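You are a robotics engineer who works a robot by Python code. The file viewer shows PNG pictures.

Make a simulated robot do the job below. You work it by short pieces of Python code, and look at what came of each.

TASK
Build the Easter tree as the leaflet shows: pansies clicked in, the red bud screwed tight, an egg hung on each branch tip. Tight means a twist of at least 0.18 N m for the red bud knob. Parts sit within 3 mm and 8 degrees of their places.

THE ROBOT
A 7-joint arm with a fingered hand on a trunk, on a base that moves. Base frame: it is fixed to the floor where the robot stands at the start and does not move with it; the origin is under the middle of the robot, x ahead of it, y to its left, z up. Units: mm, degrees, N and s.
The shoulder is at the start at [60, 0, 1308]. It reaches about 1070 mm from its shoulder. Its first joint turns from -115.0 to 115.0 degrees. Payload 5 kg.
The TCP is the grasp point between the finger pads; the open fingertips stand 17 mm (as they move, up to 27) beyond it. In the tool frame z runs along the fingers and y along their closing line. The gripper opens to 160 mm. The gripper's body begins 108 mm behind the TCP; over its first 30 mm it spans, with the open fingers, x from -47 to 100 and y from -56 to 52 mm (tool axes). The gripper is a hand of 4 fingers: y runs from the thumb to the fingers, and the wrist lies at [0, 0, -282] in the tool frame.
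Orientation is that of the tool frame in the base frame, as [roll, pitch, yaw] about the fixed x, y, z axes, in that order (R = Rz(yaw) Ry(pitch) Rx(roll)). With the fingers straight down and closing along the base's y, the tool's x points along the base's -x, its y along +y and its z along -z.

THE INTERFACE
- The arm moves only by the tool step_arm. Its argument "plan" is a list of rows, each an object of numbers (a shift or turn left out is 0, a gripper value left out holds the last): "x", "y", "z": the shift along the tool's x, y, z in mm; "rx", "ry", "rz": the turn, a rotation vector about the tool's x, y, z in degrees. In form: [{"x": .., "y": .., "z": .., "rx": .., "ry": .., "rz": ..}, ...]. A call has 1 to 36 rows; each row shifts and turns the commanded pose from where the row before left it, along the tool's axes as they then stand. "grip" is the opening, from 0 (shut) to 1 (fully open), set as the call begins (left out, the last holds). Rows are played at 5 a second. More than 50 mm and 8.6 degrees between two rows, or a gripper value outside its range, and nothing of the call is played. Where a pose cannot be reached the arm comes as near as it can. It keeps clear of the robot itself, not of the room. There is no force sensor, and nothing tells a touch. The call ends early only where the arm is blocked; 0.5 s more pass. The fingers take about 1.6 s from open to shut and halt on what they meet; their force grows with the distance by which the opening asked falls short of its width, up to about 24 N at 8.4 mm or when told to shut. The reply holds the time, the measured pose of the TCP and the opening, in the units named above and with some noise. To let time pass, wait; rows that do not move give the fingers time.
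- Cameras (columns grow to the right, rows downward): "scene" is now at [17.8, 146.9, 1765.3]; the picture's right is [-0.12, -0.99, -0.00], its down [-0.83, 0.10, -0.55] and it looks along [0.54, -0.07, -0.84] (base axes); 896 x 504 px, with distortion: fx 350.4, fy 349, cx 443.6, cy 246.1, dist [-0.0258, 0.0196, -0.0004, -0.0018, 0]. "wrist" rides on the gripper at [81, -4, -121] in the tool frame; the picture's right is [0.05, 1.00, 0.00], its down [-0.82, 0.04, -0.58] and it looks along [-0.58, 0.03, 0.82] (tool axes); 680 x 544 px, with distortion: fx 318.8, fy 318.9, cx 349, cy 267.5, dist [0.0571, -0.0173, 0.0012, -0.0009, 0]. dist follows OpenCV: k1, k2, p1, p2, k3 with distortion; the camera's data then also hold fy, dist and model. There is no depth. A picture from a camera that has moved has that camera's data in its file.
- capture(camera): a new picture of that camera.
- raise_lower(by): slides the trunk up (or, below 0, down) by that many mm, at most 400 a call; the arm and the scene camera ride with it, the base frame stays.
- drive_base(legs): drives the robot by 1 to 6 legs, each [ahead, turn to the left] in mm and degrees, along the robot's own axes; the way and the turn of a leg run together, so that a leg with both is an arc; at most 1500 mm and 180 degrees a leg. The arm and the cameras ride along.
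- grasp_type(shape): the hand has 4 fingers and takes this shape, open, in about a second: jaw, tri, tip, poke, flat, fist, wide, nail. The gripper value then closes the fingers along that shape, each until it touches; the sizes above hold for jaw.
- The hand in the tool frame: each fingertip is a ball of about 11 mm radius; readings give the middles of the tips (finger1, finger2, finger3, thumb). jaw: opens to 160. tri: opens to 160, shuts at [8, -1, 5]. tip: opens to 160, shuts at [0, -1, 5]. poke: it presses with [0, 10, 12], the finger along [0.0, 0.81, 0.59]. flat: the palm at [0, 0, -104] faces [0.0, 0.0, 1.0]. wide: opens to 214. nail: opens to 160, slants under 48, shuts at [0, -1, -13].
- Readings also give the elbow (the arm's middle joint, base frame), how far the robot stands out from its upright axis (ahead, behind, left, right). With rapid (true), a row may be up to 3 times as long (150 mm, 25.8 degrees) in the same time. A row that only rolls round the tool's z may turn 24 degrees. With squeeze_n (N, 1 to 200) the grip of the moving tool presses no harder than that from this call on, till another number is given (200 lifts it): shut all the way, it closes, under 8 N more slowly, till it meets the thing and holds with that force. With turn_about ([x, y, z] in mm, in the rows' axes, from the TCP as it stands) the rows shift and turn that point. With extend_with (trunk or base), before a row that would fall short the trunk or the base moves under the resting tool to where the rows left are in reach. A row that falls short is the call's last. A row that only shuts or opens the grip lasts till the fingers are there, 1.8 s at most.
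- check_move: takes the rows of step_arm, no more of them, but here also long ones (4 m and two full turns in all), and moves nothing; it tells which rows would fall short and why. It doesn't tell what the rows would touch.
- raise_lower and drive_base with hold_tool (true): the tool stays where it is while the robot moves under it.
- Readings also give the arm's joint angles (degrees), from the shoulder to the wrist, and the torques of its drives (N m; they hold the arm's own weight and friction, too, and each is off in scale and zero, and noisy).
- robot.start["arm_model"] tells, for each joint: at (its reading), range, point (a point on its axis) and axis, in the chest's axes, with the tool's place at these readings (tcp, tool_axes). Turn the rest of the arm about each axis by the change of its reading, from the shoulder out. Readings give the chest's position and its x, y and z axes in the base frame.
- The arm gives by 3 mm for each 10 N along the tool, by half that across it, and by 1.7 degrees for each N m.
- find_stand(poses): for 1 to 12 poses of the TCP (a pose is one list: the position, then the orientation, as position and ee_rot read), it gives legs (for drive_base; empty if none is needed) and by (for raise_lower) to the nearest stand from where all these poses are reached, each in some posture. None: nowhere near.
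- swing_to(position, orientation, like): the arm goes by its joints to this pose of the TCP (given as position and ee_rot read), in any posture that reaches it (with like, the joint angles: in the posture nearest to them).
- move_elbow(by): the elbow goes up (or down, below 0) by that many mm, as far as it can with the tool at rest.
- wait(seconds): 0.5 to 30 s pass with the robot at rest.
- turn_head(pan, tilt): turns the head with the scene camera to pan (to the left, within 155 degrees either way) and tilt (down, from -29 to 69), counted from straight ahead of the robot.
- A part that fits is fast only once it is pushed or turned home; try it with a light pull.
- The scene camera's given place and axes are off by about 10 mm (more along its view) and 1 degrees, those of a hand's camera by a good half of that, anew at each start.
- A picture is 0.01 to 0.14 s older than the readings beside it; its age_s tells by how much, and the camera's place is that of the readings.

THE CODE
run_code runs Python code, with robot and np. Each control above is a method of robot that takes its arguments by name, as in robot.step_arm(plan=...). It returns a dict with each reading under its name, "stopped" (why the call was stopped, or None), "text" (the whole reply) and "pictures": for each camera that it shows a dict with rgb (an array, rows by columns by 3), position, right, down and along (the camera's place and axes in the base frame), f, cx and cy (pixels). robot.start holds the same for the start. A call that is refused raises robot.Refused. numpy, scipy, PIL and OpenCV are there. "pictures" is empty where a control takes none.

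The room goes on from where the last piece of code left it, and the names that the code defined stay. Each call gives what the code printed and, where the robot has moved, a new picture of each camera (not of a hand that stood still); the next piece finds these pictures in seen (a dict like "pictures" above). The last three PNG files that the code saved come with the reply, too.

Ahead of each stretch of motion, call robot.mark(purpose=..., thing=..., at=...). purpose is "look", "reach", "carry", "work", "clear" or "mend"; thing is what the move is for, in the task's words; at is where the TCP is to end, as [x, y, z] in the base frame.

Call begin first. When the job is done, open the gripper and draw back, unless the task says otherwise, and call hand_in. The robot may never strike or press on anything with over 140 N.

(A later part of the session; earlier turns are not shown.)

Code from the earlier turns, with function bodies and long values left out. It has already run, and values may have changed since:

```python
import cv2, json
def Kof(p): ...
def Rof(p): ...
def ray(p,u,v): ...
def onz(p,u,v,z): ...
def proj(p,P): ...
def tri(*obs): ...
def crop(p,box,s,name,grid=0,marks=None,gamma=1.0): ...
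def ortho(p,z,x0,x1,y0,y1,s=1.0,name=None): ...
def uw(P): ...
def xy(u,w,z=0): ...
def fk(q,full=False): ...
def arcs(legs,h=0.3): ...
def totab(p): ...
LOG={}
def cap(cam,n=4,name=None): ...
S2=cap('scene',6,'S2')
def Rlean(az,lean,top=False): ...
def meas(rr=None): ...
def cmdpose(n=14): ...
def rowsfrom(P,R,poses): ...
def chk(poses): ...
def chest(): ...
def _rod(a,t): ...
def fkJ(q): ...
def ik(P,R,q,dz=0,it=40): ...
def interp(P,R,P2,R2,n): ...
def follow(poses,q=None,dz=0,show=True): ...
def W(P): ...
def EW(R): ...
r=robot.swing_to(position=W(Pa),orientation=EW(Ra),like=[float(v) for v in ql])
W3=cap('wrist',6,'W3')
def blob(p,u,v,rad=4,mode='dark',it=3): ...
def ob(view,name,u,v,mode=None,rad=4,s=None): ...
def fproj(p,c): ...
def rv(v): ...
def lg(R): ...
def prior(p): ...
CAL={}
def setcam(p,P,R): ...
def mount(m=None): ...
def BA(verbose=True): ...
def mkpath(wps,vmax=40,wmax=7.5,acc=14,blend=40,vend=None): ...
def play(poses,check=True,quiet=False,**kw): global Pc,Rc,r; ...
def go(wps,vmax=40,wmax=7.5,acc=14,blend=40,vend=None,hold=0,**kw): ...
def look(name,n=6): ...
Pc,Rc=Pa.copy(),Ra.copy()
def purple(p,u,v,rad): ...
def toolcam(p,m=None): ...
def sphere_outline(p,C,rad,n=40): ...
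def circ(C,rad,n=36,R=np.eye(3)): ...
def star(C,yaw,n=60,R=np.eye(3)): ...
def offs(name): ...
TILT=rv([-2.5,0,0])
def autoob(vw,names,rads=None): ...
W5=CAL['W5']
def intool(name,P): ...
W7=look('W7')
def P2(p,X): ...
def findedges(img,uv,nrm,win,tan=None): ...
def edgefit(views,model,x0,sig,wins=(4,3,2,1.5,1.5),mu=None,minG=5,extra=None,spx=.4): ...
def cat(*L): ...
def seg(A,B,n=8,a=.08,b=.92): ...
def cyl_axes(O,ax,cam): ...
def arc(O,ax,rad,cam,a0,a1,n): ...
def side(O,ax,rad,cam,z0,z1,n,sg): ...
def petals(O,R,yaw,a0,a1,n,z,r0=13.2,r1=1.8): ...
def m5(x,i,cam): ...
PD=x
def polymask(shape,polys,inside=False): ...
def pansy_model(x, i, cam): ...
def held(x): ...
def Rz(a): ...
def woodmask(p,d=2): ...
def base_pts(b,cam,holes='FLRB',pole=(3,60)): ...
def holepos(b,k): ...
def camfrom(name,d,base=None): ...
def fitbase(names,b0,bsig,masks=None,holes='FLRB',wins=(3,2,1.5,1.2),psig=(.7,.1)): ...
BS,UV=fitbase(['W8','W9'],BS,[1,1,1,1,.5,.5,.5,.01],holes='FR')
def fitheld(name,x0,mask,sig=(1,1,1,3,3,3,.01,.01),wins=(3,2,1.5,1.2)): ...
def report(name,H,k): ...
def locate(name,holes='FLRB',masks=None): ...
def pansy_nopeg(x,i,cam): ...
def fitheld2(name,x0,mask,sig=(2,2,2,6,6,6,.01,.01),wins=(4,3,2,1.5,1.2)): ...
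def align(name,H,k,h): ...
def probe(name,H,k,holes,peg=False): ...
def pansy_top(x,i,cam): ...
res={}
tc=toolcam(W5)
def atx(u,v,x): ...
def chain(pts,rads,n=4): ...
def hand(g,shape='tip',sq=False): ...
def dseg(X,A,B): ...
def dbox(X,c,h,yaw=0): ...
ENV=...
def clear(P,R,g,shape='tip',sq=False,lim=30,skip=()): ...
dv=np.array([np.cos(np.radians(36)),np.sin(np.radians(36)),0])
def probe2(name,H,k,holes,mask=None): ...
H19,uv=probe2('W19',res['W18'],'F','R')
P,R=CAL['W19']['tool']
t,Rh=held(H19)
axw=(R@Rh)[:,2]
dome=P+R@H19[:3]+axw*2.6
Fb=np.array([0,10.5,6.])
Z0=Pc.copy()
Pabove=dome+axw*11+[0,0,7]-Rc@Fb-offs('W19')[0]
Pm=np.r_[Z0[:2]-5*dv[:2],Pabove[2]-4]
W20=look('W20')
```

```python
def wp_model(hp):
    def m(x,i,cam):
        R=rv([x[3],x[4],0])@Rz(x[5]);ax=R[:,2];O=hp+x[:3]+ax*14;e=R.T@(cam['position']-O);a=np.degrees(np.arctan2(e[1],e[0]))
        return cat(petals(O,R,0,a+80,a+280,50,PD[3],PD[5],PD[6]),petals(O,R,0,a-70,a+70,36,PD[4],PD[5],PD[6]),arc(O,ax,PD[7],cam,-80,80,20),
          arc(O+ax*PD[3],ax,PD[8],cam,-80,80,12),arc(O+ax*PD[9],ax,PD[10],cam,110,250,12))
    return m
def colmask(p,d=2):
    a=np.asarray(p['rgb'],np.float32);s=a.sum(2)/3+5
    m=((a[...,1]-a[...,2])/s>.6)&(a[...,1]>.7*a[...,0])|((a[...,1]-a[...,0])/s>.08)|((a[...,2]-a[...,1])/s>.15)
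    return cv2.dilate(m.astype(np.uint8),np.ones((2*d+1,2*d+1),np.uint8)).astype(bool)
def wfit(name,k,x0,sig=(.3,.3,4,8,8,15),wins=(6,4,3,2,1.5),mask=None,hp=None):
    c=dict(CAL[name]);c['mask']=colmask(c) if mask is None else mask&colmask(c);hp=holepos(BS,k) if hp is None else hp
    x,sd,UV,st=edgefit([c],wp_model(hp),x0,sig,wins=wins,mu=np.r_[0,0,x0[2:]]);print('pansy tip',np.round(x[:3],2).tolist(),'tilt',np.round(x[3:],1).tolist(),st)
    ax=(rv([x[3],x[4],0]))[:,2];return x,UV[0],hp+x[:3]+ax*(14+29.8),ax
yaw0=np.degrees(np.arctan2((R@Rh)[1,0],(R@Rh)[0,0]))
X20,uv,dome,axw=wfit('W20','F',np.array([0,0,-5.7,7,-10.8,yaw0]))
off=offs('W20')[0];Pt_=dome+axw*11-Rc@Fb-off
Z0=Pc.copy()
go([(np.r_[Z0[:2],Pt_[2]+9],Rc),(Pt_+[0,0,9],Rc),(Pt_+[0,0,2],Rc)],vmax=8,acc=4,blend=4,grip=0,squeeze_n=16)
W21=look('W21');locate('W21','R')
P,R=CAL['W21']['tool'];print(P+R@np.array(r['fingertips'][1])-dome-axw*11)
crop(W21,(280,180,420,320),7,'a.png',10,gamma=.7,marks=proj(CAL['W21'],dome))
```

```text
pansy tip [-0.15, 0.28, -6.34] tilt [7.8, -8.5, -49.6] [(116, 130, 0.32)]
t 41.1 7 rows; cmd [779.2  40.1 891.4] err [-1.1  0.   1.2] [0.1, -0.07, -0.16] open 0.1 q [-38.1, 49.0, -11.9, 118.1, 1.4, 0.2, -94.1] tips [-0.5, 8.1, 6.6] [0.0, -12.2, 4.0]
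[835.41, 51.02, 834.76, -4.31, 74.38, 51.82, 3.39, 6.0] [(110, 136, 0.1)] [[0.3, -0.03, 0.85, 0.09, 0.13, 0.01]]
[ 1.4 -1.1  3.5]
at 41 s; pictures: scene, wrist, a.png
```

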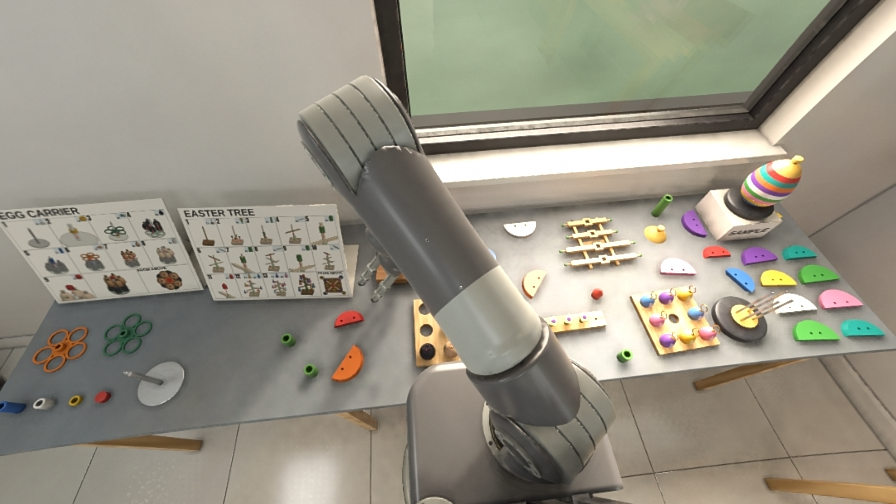

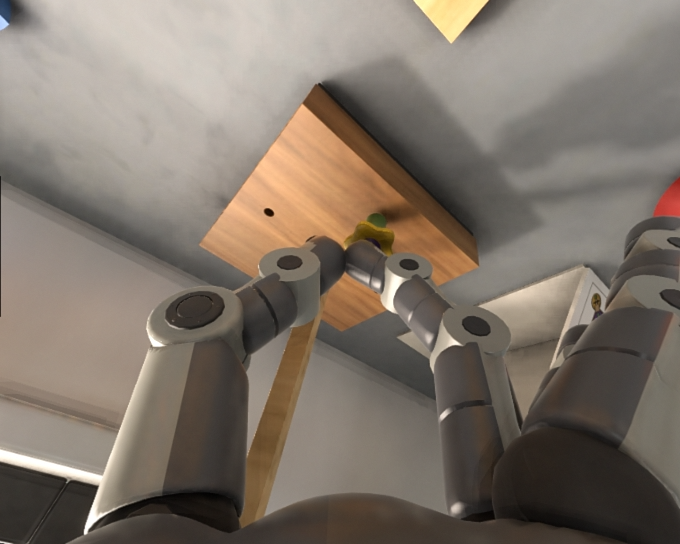

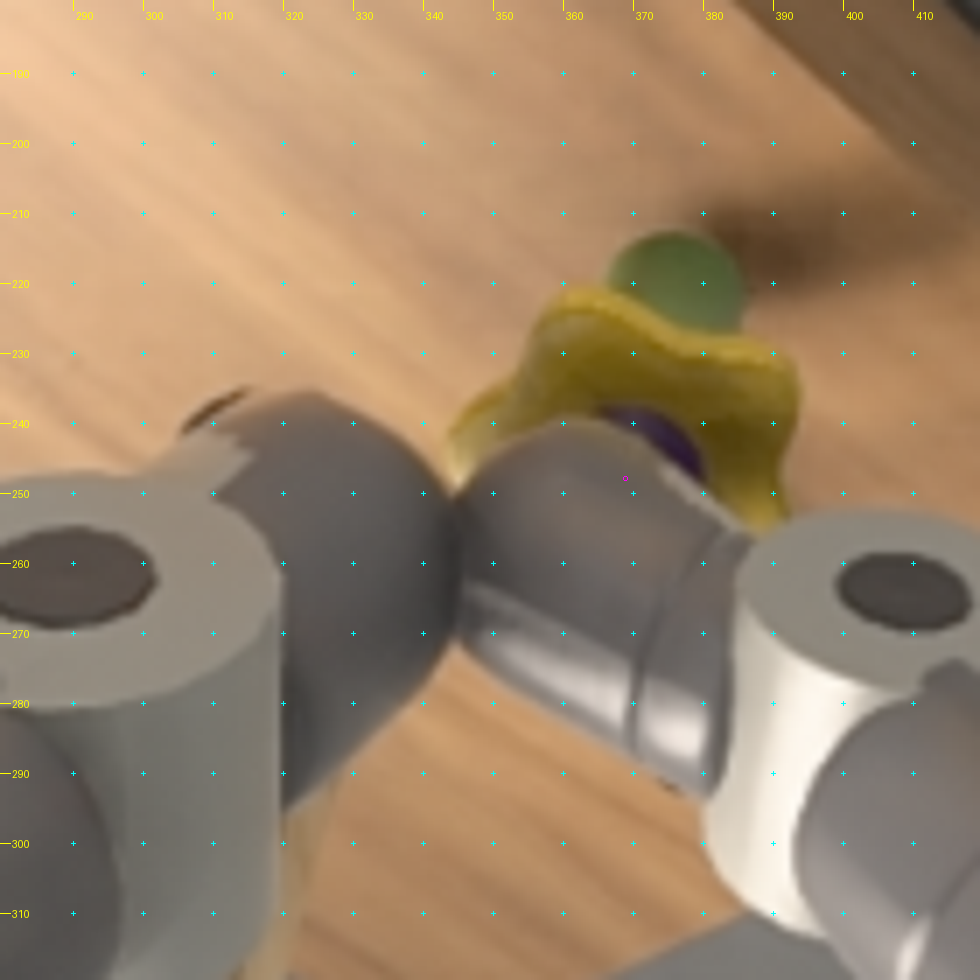

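```python
Fb=np.array([0,8.7,6.]);off=offs('W21')[0]*.7+offs('W20')[0]*.3
hp=holepos(BS,'F')
def ballcmd(B): return np.array(B)-Rc@Fb-off
B0=dome+11*axw-[0,0,.8];B1=hp+[0,0,-6.3+43.8+11-1.8]
robot.mark(purpose='work',thing='pansy',at=W(ballcmd(hp+[0,0,-14+54.8-8])))
play([(ballcmd(B),Rc) for B in [B0+[0,0,2],B0]+[B0+(B1-B0)*s for s in(.2,.5,.8,1)]+[B1-[0,0,1]]])
def probe3(name,k,x0,holes='R'):
    p=look(name);locate(name,holes);P,R=CAL[name]['tool'];B=P+R@Fb-holepos(BS,k);print('ball: depth by contact',round(54.8-B[2],2),'lat',B[:2],'give',np.round(offs(name)[0],2).tolist(),r['joint torques'][:6])
    return wfit(name,k,x0,wins=(5,4,3,2,1.5))
X22,uv,dome,axw=probe3('W22','F',np.array([0,0,-10,0,0,-50.]))
crop(LOG['W22'],(300,190,420,300),8,'a.png',10,gamma=.7,marks=uv)
```

```text
t 42.9 7 rows; cmd [786.8  48.4 886.3] err [-0.5 -0.6  1.4] [0.12, 0.07, -0.13] open 0.1 q [-38.4, 50.4, -11.8, 115.7, 1.1, 1.4, -93.9] tips [-0.3, 5.9, 5.2] [-0.4, -11.1, 2.6]
[835.41, 51.02, 834.76, -4.31, 74.38, 51.82, 3.39, 6.0] [(111, 136, 0.11)] [[1.13, 0.55, 0.15, 0.06, 0.06, 0.03]]
ball: depth by contact 9.33 lat [1.5 0.7] give [1.5, 0.1, 1.08] [0.38, -22.58, -3.02, -2.49, -0.05, -0.49]
pansy tip [-0.29, -0.33, -15.0] tilt [-3.9, 4.8, -51.3] [(78, 130, 0.43)]
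at 43 s; pictures: scene, wrist, a.png
```

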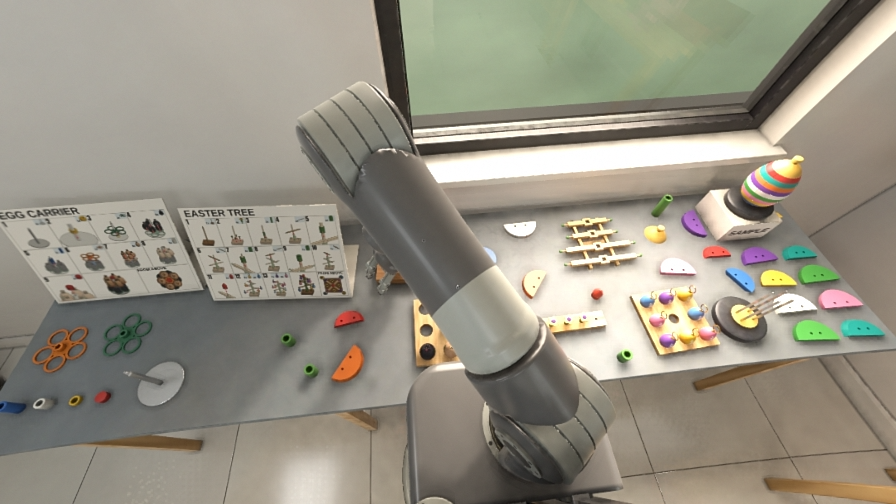

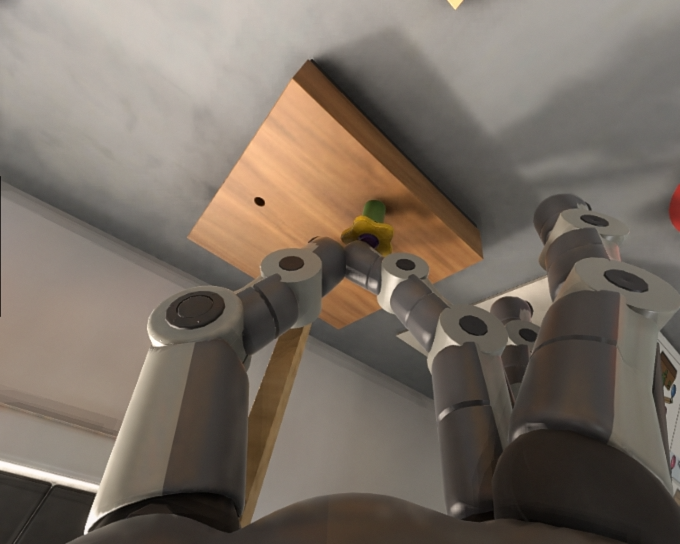

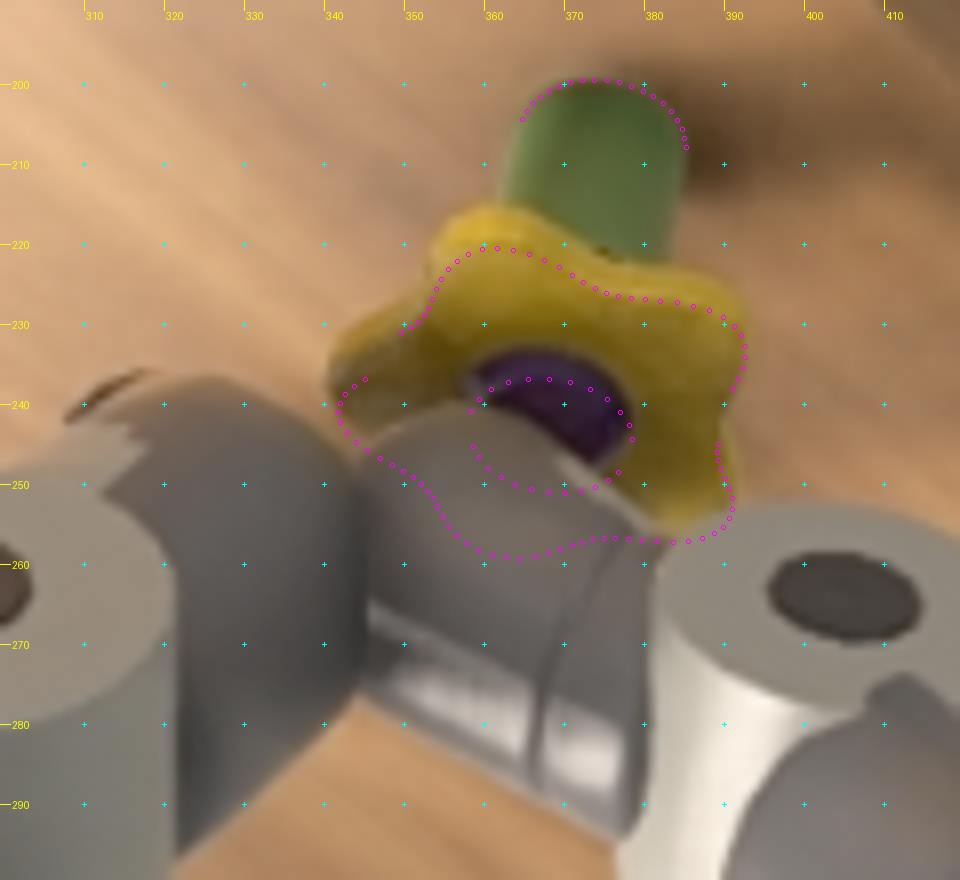

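```python
MF=polymask(W7['rgb'].shape,[[(338,243),(358,237),(368,239),(384,252),(400,250),(420,300),(300,300)]])
for d0 in (-12,-14):
    X22,uv,dome,axw=wfit('W22','F',np.array([0,0,d0,0,0,-50.]),sig=(.2,.2,3,2,2,15),wins=(3,2,1.5),mask=MF)
crop(LOG['W22'],(320,190,420,280),10,'a.png',10,gamma=.7,marks=uv)
```

```text
pansy tip [-0.19, 0.03, -12.72] tilt [0.2, -0.0, -51.7] [(76, 130, 0.27)]
pansy tip [-0.18, 0.03, -12.74] tilt [0.2, 0.0, -51.6] [(76, 130, 0.28)]
at 43 s; pictures: a.png
```

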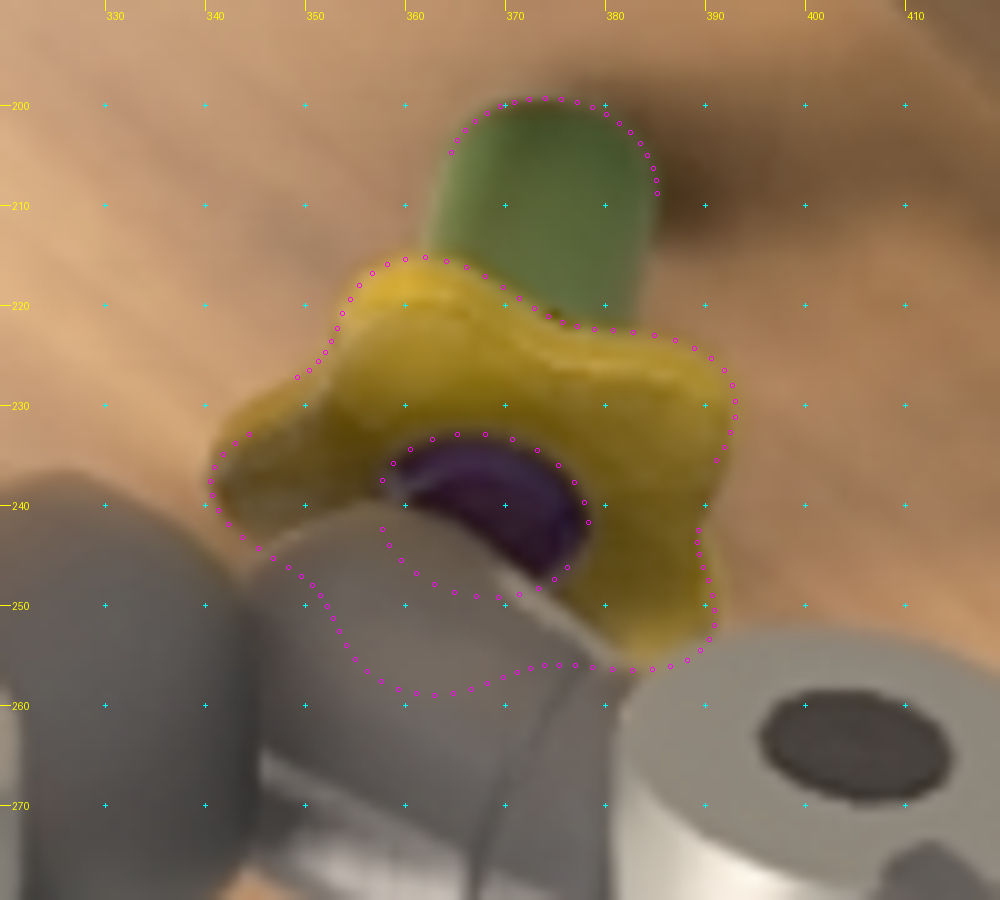

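```python
def handmask(name):
    tc=toolcam(LOG[name]);ft=LOG[name]['read']['fingertips'];m=np.ones(LOG[name]['rgb'].shape[:2],np.uint8)
    return MF
Z0=Pc+[-0.7,0,0]
def probe3(name,k,x0,holes='R',mask=None):
    p=look(name);locate(name,holes);P,R=CAL[name]['tool'];B=P+R@Fb-holepos(BS,k);print('ball: depth by contact',round(54.8-B[2],2),'lat',B[:2],'give',np.round(offs(name)[0],2).tolist(),r['joint torques'][:6])
    return wfit(name,k,x0,sig=(.2,.2,3,2,2,15),wins=(3,2,1.5),mask=mask)
play([(Z0+[0,0,-d],Rc) for d in (2,4,5.5)],quiet=True)
X23,uv,dome,axw=probe3('W23','F',X22,mask=MF)
play([(Z0+[0,0,-d],Rc) for d in (7.5,9.5)],quiet=True)
X24,uv,dome,axw=probe3('W24','F',X23,mask=MF)
crop(LOG['W24'],(320,190,420,280),10,'a.png',10,gamma=.7,marks=uv)
```

```text
[835.41, 51.02, 834.76, -4.31, 74.38, 51.82, 3.39, 6.0] [(111, 136, 0.11)] [[1.37, -0.06, 1.52, 0.07, 0.12, 0.03]]
ball: depth by contact 12.51 lat [0.3 0.8] give [1.04, 0.27, 3.4] [1.16, -19.05, -2.69, -2.04, 0.1, -0.15]
pansy tip [0.0, -0.08, -13.58] tilt [0.2, -0.1, -51.9] [(65, 130, 0.24)]
[835.41, 51.02, 834.76, -4.31, 74.38, 51.82, 3.39, 6.0] [(111, 136, 0.11)] [[1.12, 0.58, 1.88, 0.04, 0.05, 0.02]]
ball: depth by contact 13.24 lat [0.2 1.2] give [0.9, 0.66, 6.67] [1.5, -15.13, -2.53, -1.37, 0.04, 0.2]
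pansy tip [-0.06, -0.0, -13.69] tilt [0.3, 0.1, -51.7] [(67, 130, 0.23)]
at 44 s; pictures: scene, wrist, a.png
```

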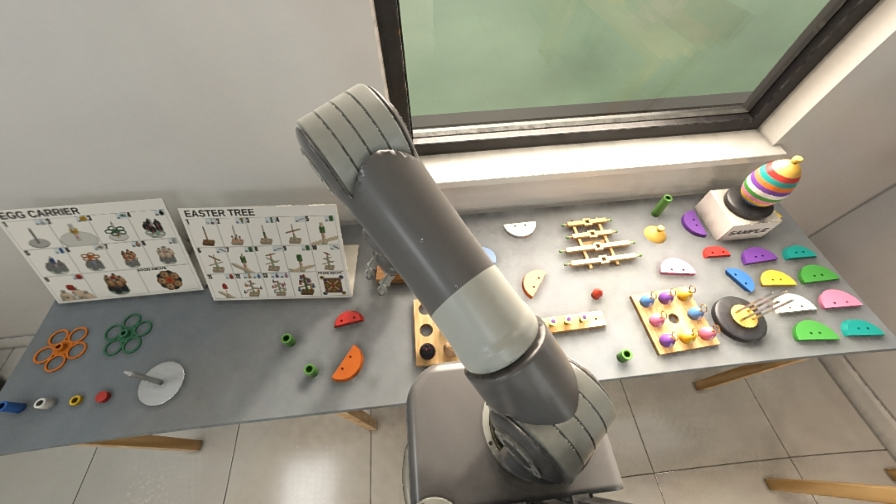

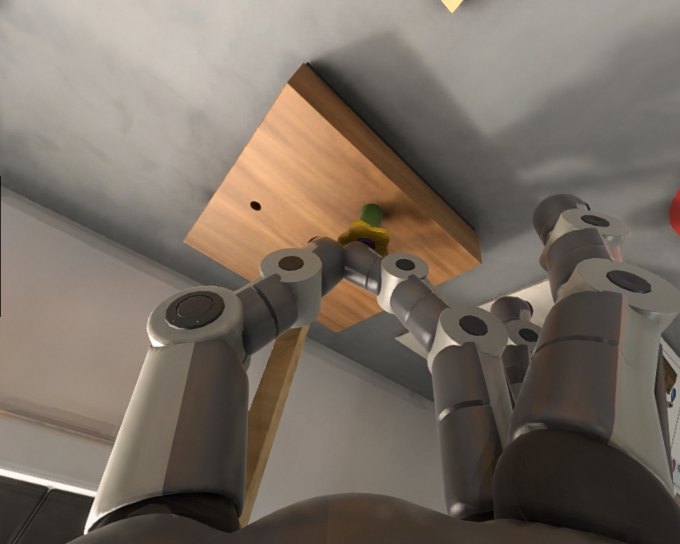

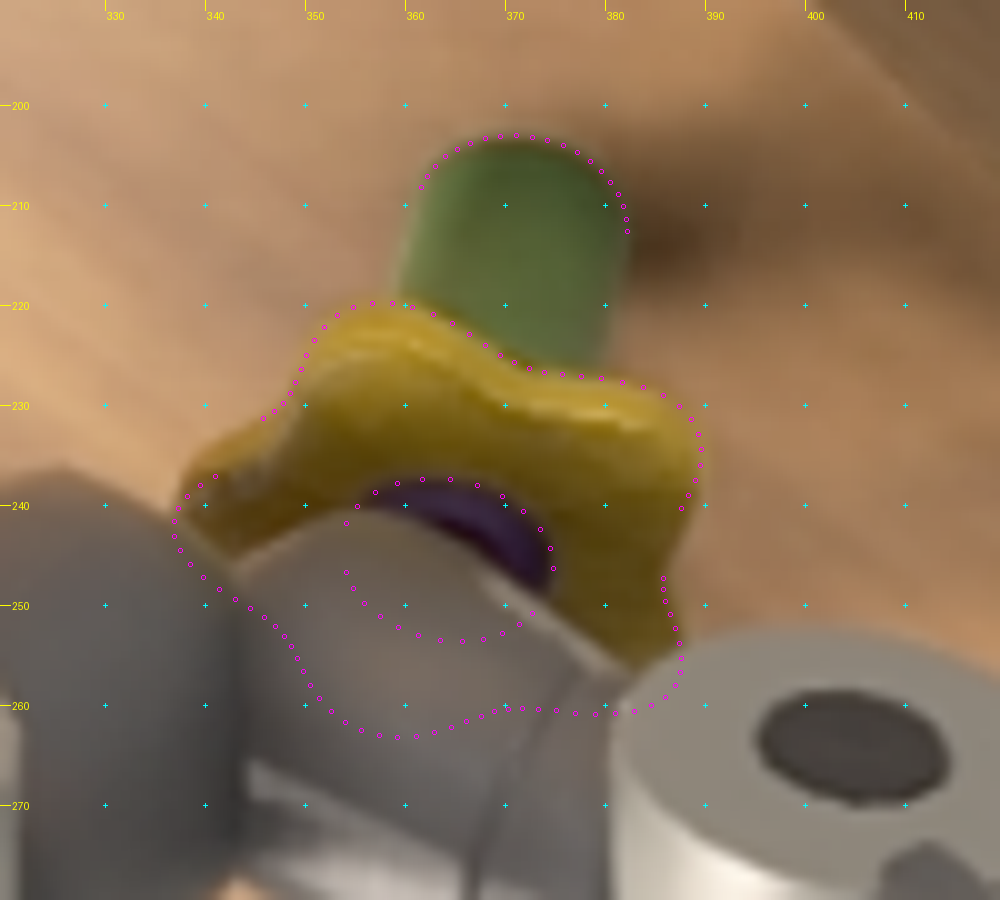

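```python
Z0=Pc.copy()
play([(Z0+[0,0,d],Rc) for d in (4,9,12)],quiet=True)
X25,uv,dome,axw=probe3('W25','F',X24,mask=MF)
crop(LOG['W25'],(320,180,420,280),10,'a.png',10,gamma=.7,marks=uv)
```

```text
[835.41, 51.02, 834.76, -4.31, 74.38, 51.82, 3.4, 6.0] [(112, 136, 0.11)] [[0.64, -0.17, 0.46, 0.07, 0.13, 0.02]]
ball: depth by contact 6.81 lat [-0.1  0.2] give [0.6, -0.37, 1.11] [1.29, -21.5, -2.62, -3.1, -0.11, -0.32]
pansy tip [-0.01, -0.04, -13.65] tilt [0.1, -0.2, -50.0] [(80, 130, 0.31)]
at 45 s; pictures: scene, wrist, a.png
```

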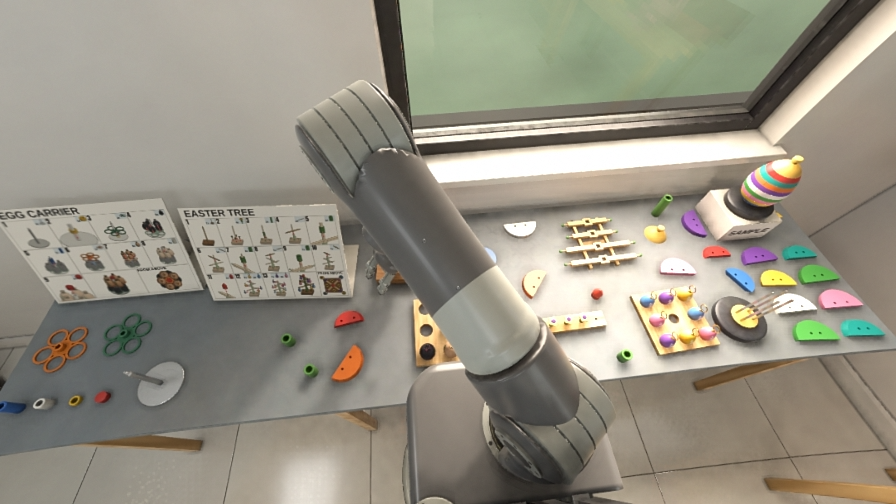

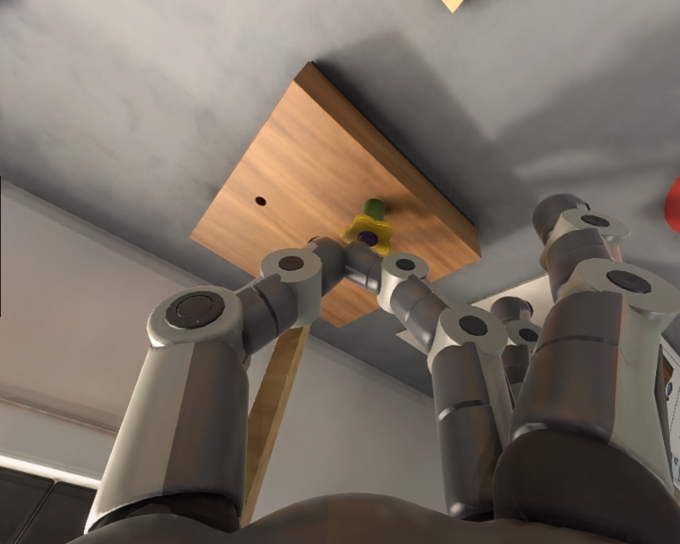

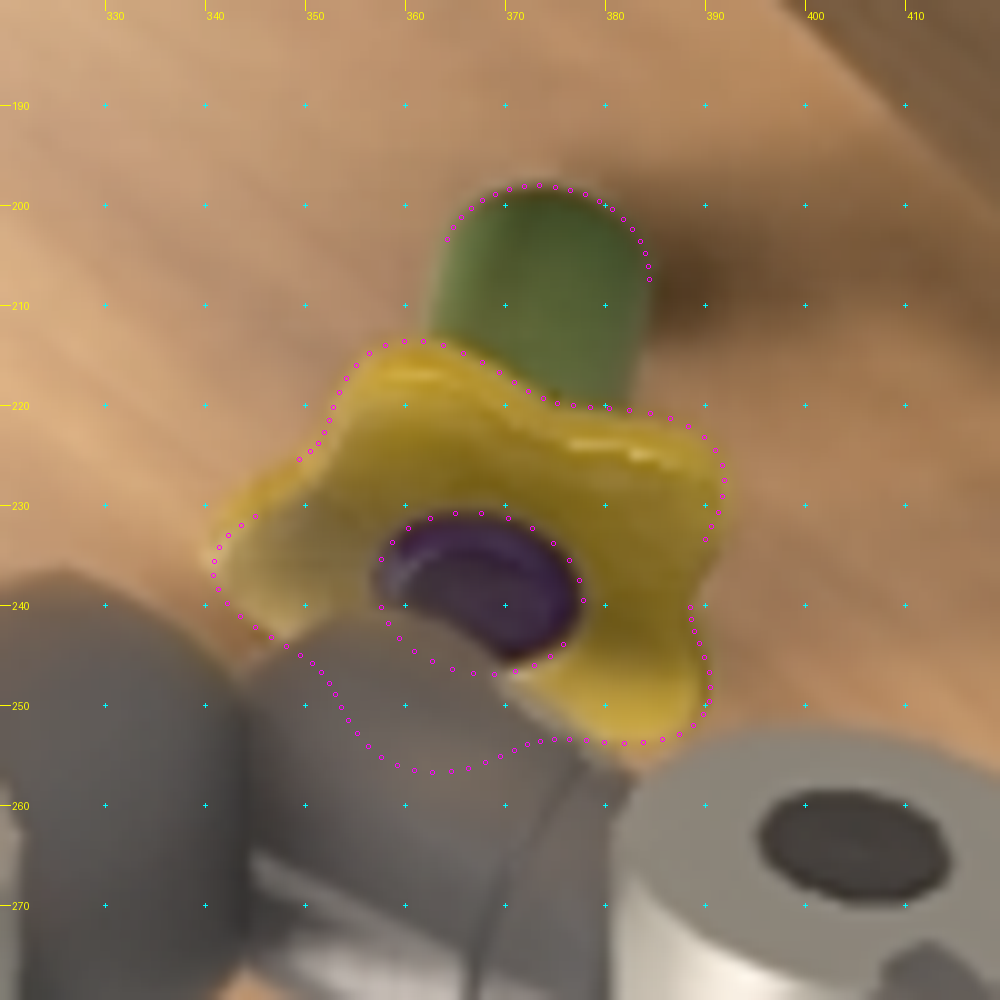

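```python
Rq=Rlean(30,17)@TILT;G=np.array([0.2,-1.0,4.9]);off=np.array([.6,-.2,1.0])
head=holepos(BS,'F')+[0,0,27.5]
Pq=head-Rq@G-off;print(clear(Pq,Rq,36),Pq-Pc)
robot.mark(purpose='work',thing='pansy',at=W(Pq))
ps=mkpath([(np.r_[Pq[:2],Pc[2]+1],Rq),(Pq,Rq)],vmax=12,acc=6,wmax=5,blend=8)
play(ps,grip=36/160)
W26=look('W26');locate('W26','R');print(intool('W26',head))
```

```text
{'thumb-pole': 21.9, 'thumb-base': 13.2, 'finger-base': 15.8, 'body-pole': 23.4} [ -4.4   6.8 -22.8]
t 47.2 7 rows; cmd [781.7  55.2 866. ] err [-0.6  0.2  1.3] [-0.17, -0.1, -0.06] open 34.7 q [-14.8, 52.5, 7.8, 116.9, 8.6, -6.3, -107.0] tips [0.3, 28.2, 7.2] [0.0, -30.4, 4.1]
[835.41, 51.02, 834.76, -4.31, 74.38, 51.82, 3.4, 6.0] [(106, 136, 0.14)] [[0.78, -0.19, 0.89, 0.01, 0.02, 0.13]]
[ 0.  -0.5  5.6]
at 47 s; pictures: scene, wrist
```

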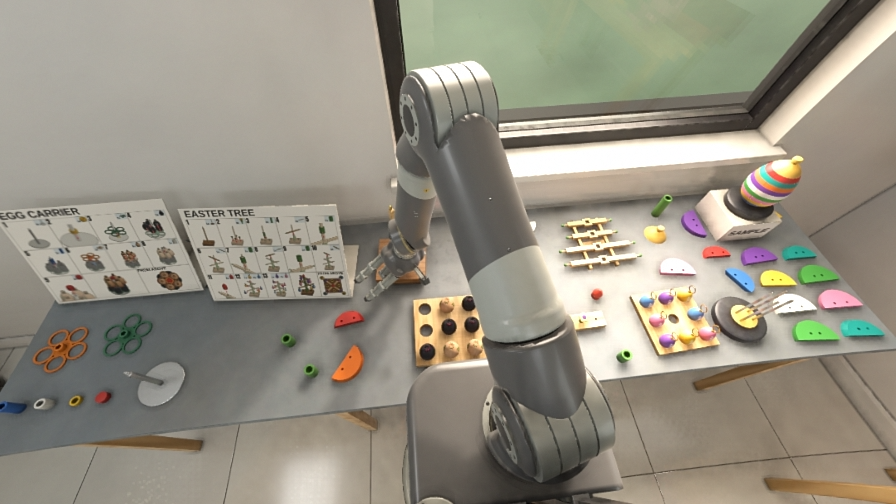

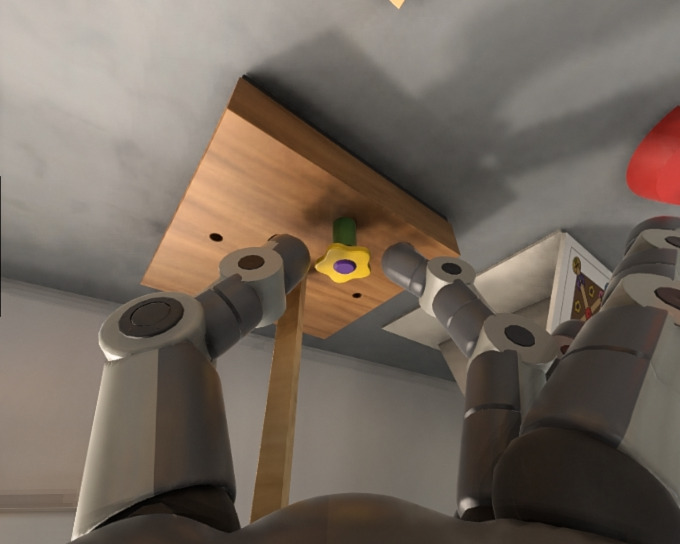

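```python
crop(LOG['W26'],(545,220,625,340),9,'b.png',gamma=.7)
Z0=Pc.copy()
play([(Z0,Rc)],grip=0,squeeze_n=1)
W27=look('W27');locate('W27','R')
X27,uv,_,_=wfit('W27','F',X25,sig=(.2,.2,3,2,2,15),wins=(3,2,1.5))
crop(LOG['W27'],(290,200,410,310),8,'a.png',10,gamma=.7,marks=uv)
```

```text
t 48.5 1 rows; cmd [781.7  55.2 866. ] err [-0.5  0.5  1.1] [-0.17, -0.1, -0.06] open 24.8 q [-14.7, 52.5, 7.8, 116.9, 8.5, -6.3, -106.8] tips [0.4, 22.4, 5.8] [0.3, -25.7, 3.9]
[835.41, 51.02, 834.76, -4.31, 74.38, 51.82, 3.4, 6.0] [(108, 136, 0.16)] [[0.75, -0.17, 0.77, 0.05, 0.04, 0.14]]
pansy tip [-0.08, -0.0, -13.83] tilt [0.2, 0.1, -52.6] [(123, 130, 0.24)]
at 48 s; pictures: scene, wrist, b.png, a.png
```

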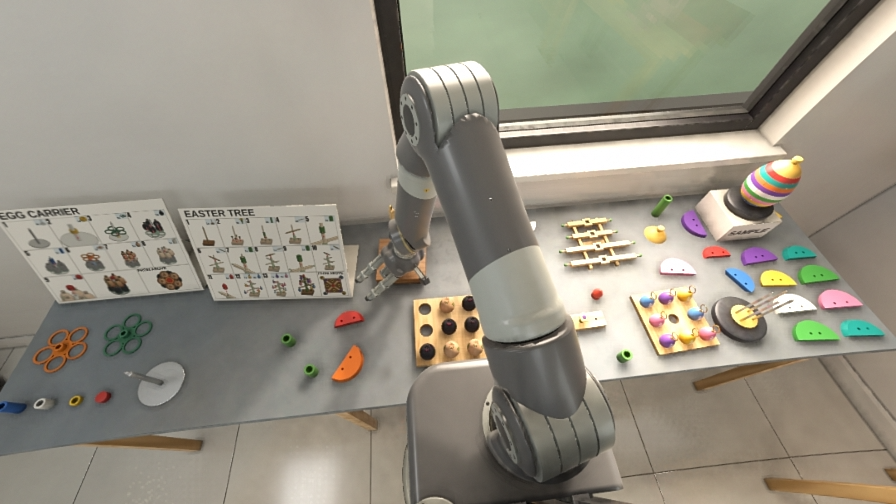

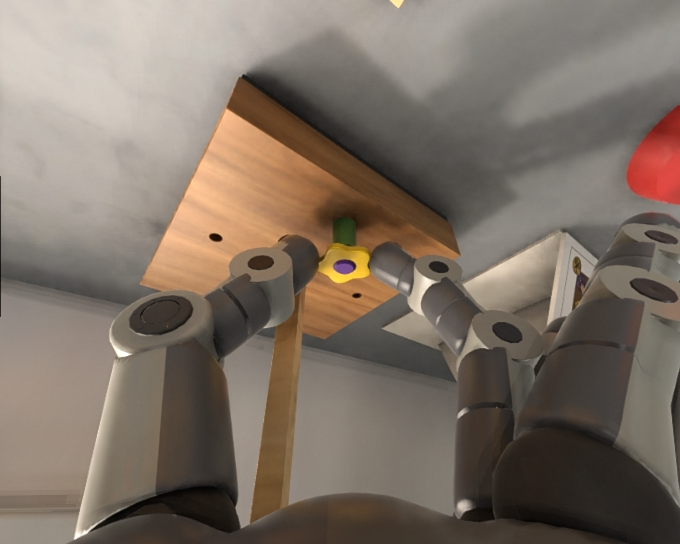

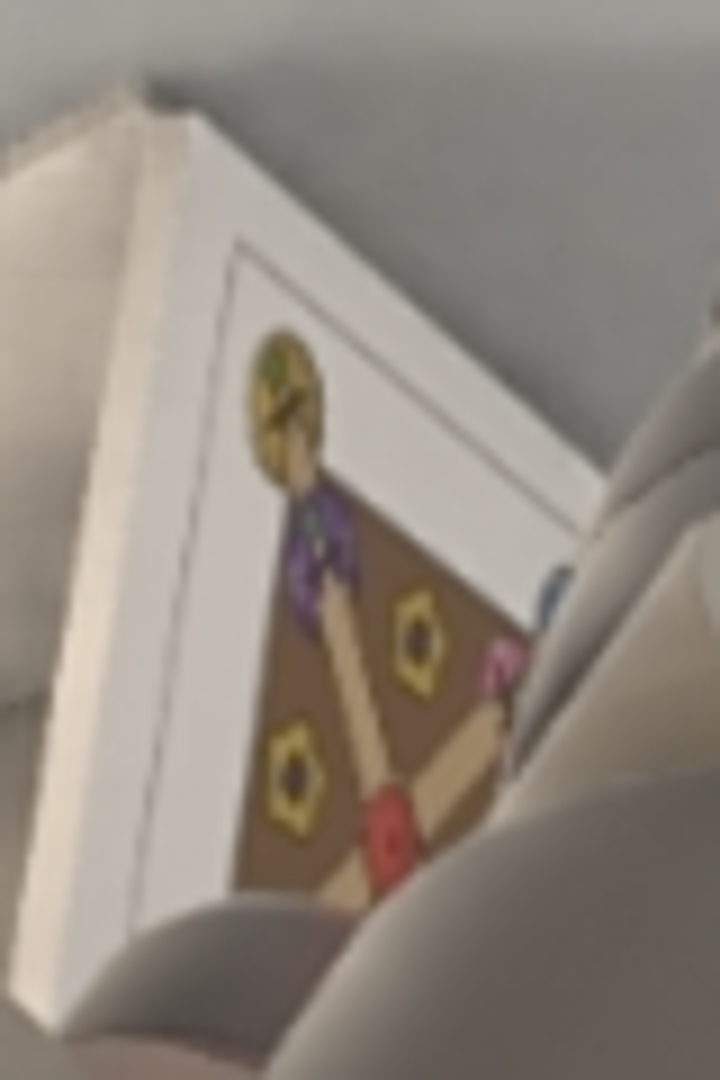

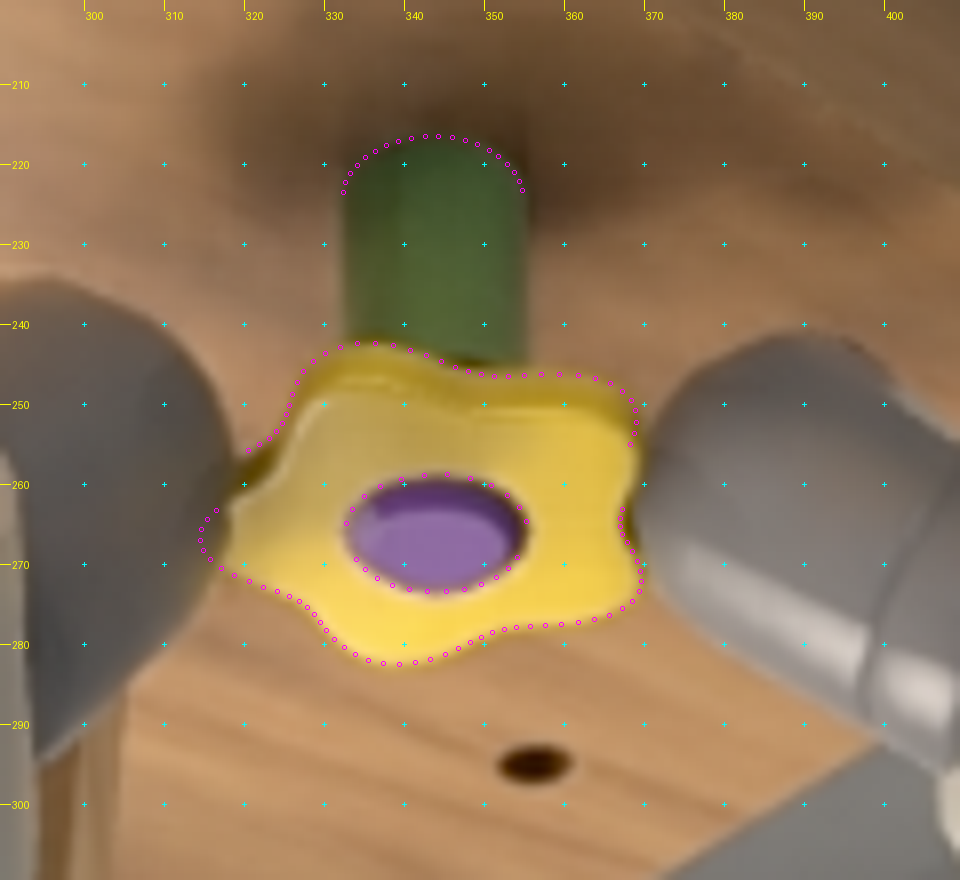

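```python
play([(Z0+[0,0,d],Rc) for d in (1.5,3)])
W28=look('W28');locate('W28','R');print(np.round(offs('W27')[0],2).tolist(),np.round(offs('W28')[0],2).tolist())
X28,uv,_,_=wfit('W28','F',X27,sig=(.2,.2,3,2,2,15),wins=(4,3,2,1.5))
crop(LOG['W28'],(290,200,410,310),8,'a.png',10,gamma=.7,marks=uv)
```

```text
t 49.4 2 rows; cmd [781.7  55.2 869. ] err [0.2 0.6 1.2] [-0.17, -0.1, -0.06] open 24.6 q [-14.8, 52.1, 7.8, 117.0, 8.4, -6.0, -106.8] tips [0.4, 22.4, 5.8] [0.3, -25.7, 3.9]
[835.41, 51.02, 834.76, -4.31, 74.38, 51.82, 3.4, 6.0] [(106, 136, 0.14)] [[1.17, -0.2, -0.03, 0.02, 0.02, 0.08]]
[0.66, -0.68, 1.38] [1.1, -0.43, 1.02]
pansy tip [0.08, 0.05, -13.96] tilt [0.2, 0.2, -52.0] [(122, 130, 0.24)]
at 49 s; pictures: scene, wrist, a.png
```

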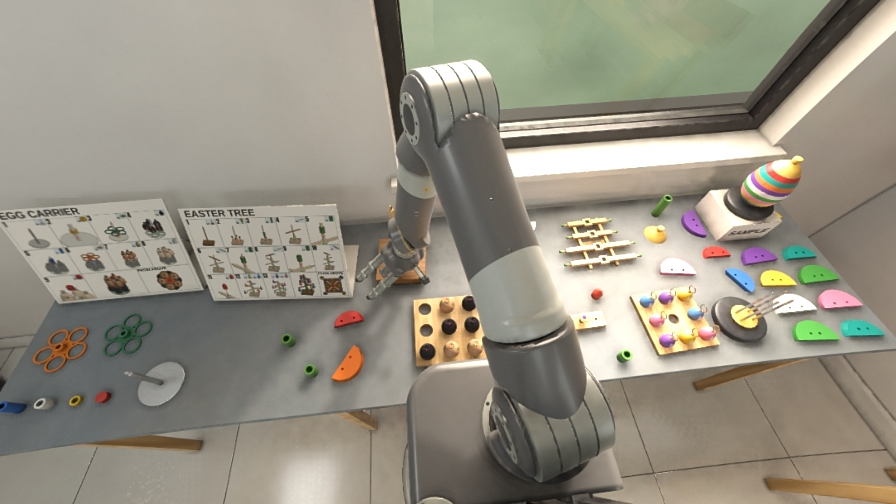

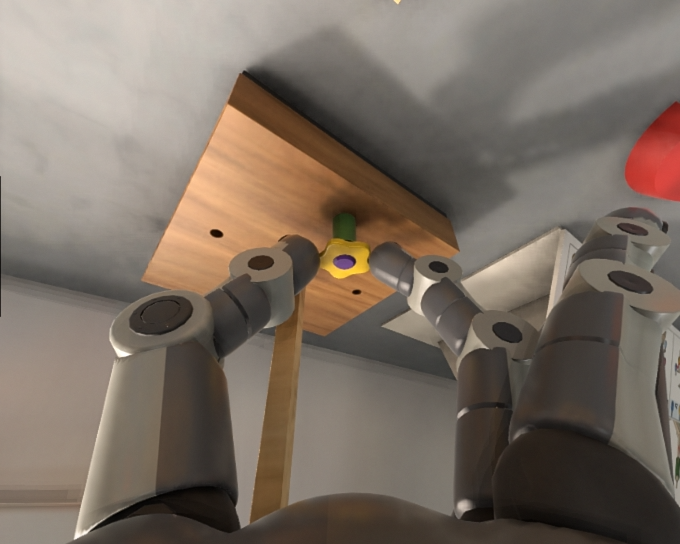

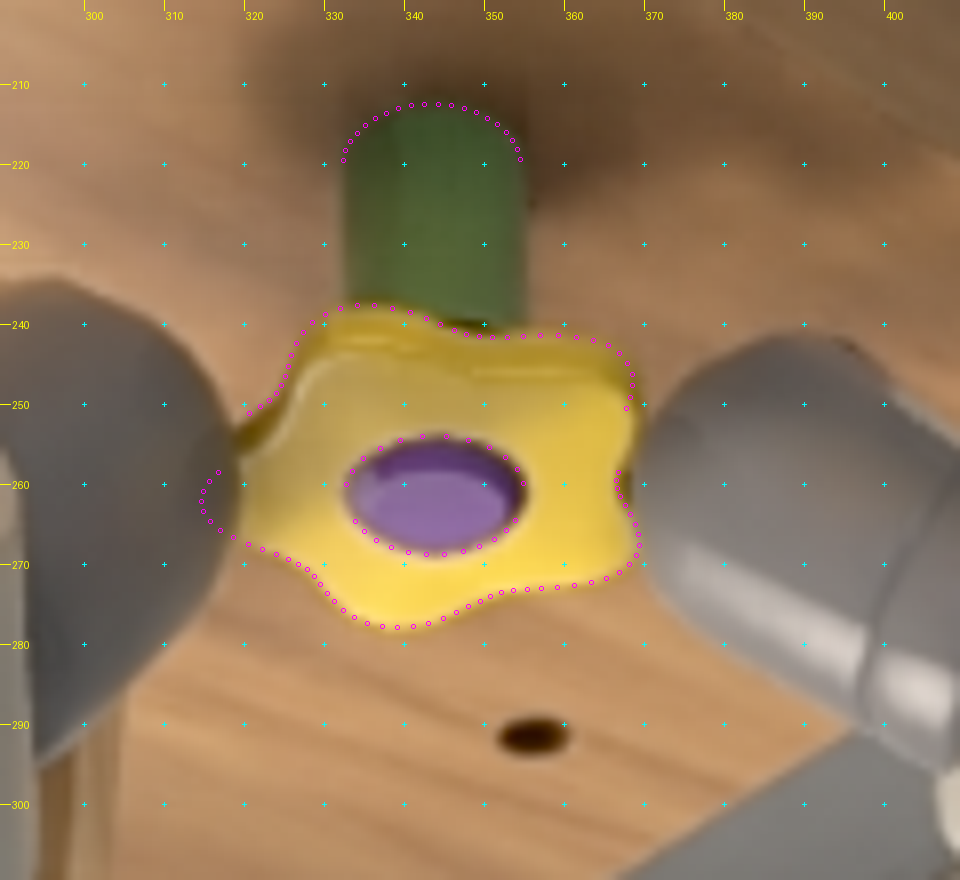

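```python
W7c=CAL['W7']
q1=onz(W7c,*purple(W7c,383,320,8)[:2],846);q2=onz(W7c,*purple(W7c,378.7,292.8,9)[:2],846);q4=onz(W7c,*blob(W7c,361.2,174.9,8),816.5)
print(q1,q2,q4,np.degrees(np.arctan2(*(q1-q4)[[1,0]])))
PP={1:q1,2:q1+(q4-q1)/3,3:q1+(q4-q1)*2/3}
for k in PP:PP[k][2]=816.5
T5=rv([-5,0,0]);Gs=np.array([0.2,-0.8,4.9])
ENV['pF']=lambda X:dbox(X,holepos(BS,'F')+[0,0,15],[11,11,15])
for k,cands in dict(B=[(110,27),(115,22),(120,20),(125,18)],R=[(70,15),(80,15),(60,17)],L=[(-60,15),(-75,15),(-45,18)]).items():
    for az,ln in cands:
        R=Rlean(az,ln)@T5;P=holepos(BS,k)+[0,0,15+4]-R@Gs
        print(k,az,ln,'held',clear(P,R,10,sq=True,lim=15),'| open',clear(P+[0,0,0],R,34,lim=15))
# rectified leaflet panel
c=CAL['W26'];A=onz(c,566,232.5,800.5);print(A)
```

```text
[ 576.3 -363.2  846. ] [ 577.3 -407.7  846. ] [ 580.2 -497.8  816.5] 91.65488143168135
B 110 27 held {'thumb-base': 5.6, 'finger-pole': 11.5, 'finger-base': 8.4, 'f1-base': 1.7, 'f3-pole': 8.6, 'f3-pF': 1.4, 'body-sill': 7.2} | open {'thumb-base': 5.0, 'finger-pole': 7.7, 'finger-base': 9.4, 'f3-pole': 12.0, 'body-sill': 7.2}
B 115 22 held {'thumb-base': 5.5, 'finger-pole': 12.9, 'finger-base': 8.4, 'f1-base': 4.4, 'f3-pole': 6.9, 'f3-pF': 5.1, 'body-sill': 5.4, 'cam-sill': 12.0} | open {'thumb-base': 4.7, 'finger-pole': 9.9, 'finger-base': 9.4, 'f3-pole': 9.6, 'body-sill': 5.4, 'cam-sill': 12.0}
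B 120 20 held {'thumb-base': 5.5, 'finger-base': 8.4, 'f1-base': 6.0, 'f3-pole': 8.7, 'f3-pF': 11.9, 'body-sill': 3.0, 'cam-sill': 4.1} | open {'thumb-base': 4.6, 'finger-pole': 12.7, 'finger-base': 9.4, 'f3-pole': 11.2, 'body-sill': 3.0, 'cam-sill': 4.1}
B 125 18 held {'thumb-base': 5.5, 'finger-base': 8.4, 'f1-base': 8.9, 'f3-pole': 10.7, 'body-sill': 2.5, 'cam-sill': -2.2} | open {'thumb-base': 4.5, 'finger-base': 9.4, 'f3-pole': 12.1, 'body-sill': 2.5, 'cam-sill': -2.2}
R 70 15 held {'thumb-base': 5.5, 'finger-base': 8.4, 'f3-pF': 10.1} | open {'thumb-base': 4.5, 'finger-base': 9.4}
R 80 15 held {'thumb-base': 5.5, 'finger-base': 8.4} | open {'thumb-base': 4.5, 'finger-base': 9.4}
R 60 17 held {'thumb-base': 5.5, 'finger-base': 8.4, 'f3-pF': 0.8} | open {'thumb-base': 4.5, 'finger-base': 9.4, 'finger-pF': 14.8}
L -60 15 held {'thumb-base': 5.5, 'thumb-pF': 11.4, 'finger-base': 8.4} | open {'thumb-base': 4.5, 'thumb-pF': 5.3, 'finger-base': 9.4}
L -75 15 held {'thumb-base': 5.5, 'finger-base': 8.4} | open {'thumb-base': 4.5, 'thumb-pF': 14.5, 'finger-base': 9.4}
L -45 18 held {'thumb-base': 5.5, 'thumb-pF': 6.7, 'finger-base': 8.4} | open {'thumb-pole': 13.4, 'thumb-base': 4.5, 'thumb-pF': 0.0, 'finger-base': 9.4}
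[731.8 214.6 800.5]
at 49 s; pictures: none, as the robot has not moved
```

```python
print(tri((CAL['S1'],315.8,162.3),(CAL['S2'],390.5,186.2)),tri((CAL['S1'],322.5,151),(CAL['S2'],398,176)))
crop(W3,(180,400,520,510),4.5,'a.png',10)
crop(LOG['W8'],(0,240,140,420),6,'b.png',10)
crop(S2,(380,165,420,200),20,'c.png',5)
```

```text
(array([1003.9,   59.7,  979.9]), [1.0, 1.0]) (array([1002.5,   29.7, 1017.7]), [4.9, 4.9])
at 49 s; pictures: a.png, b.png, c.png
```

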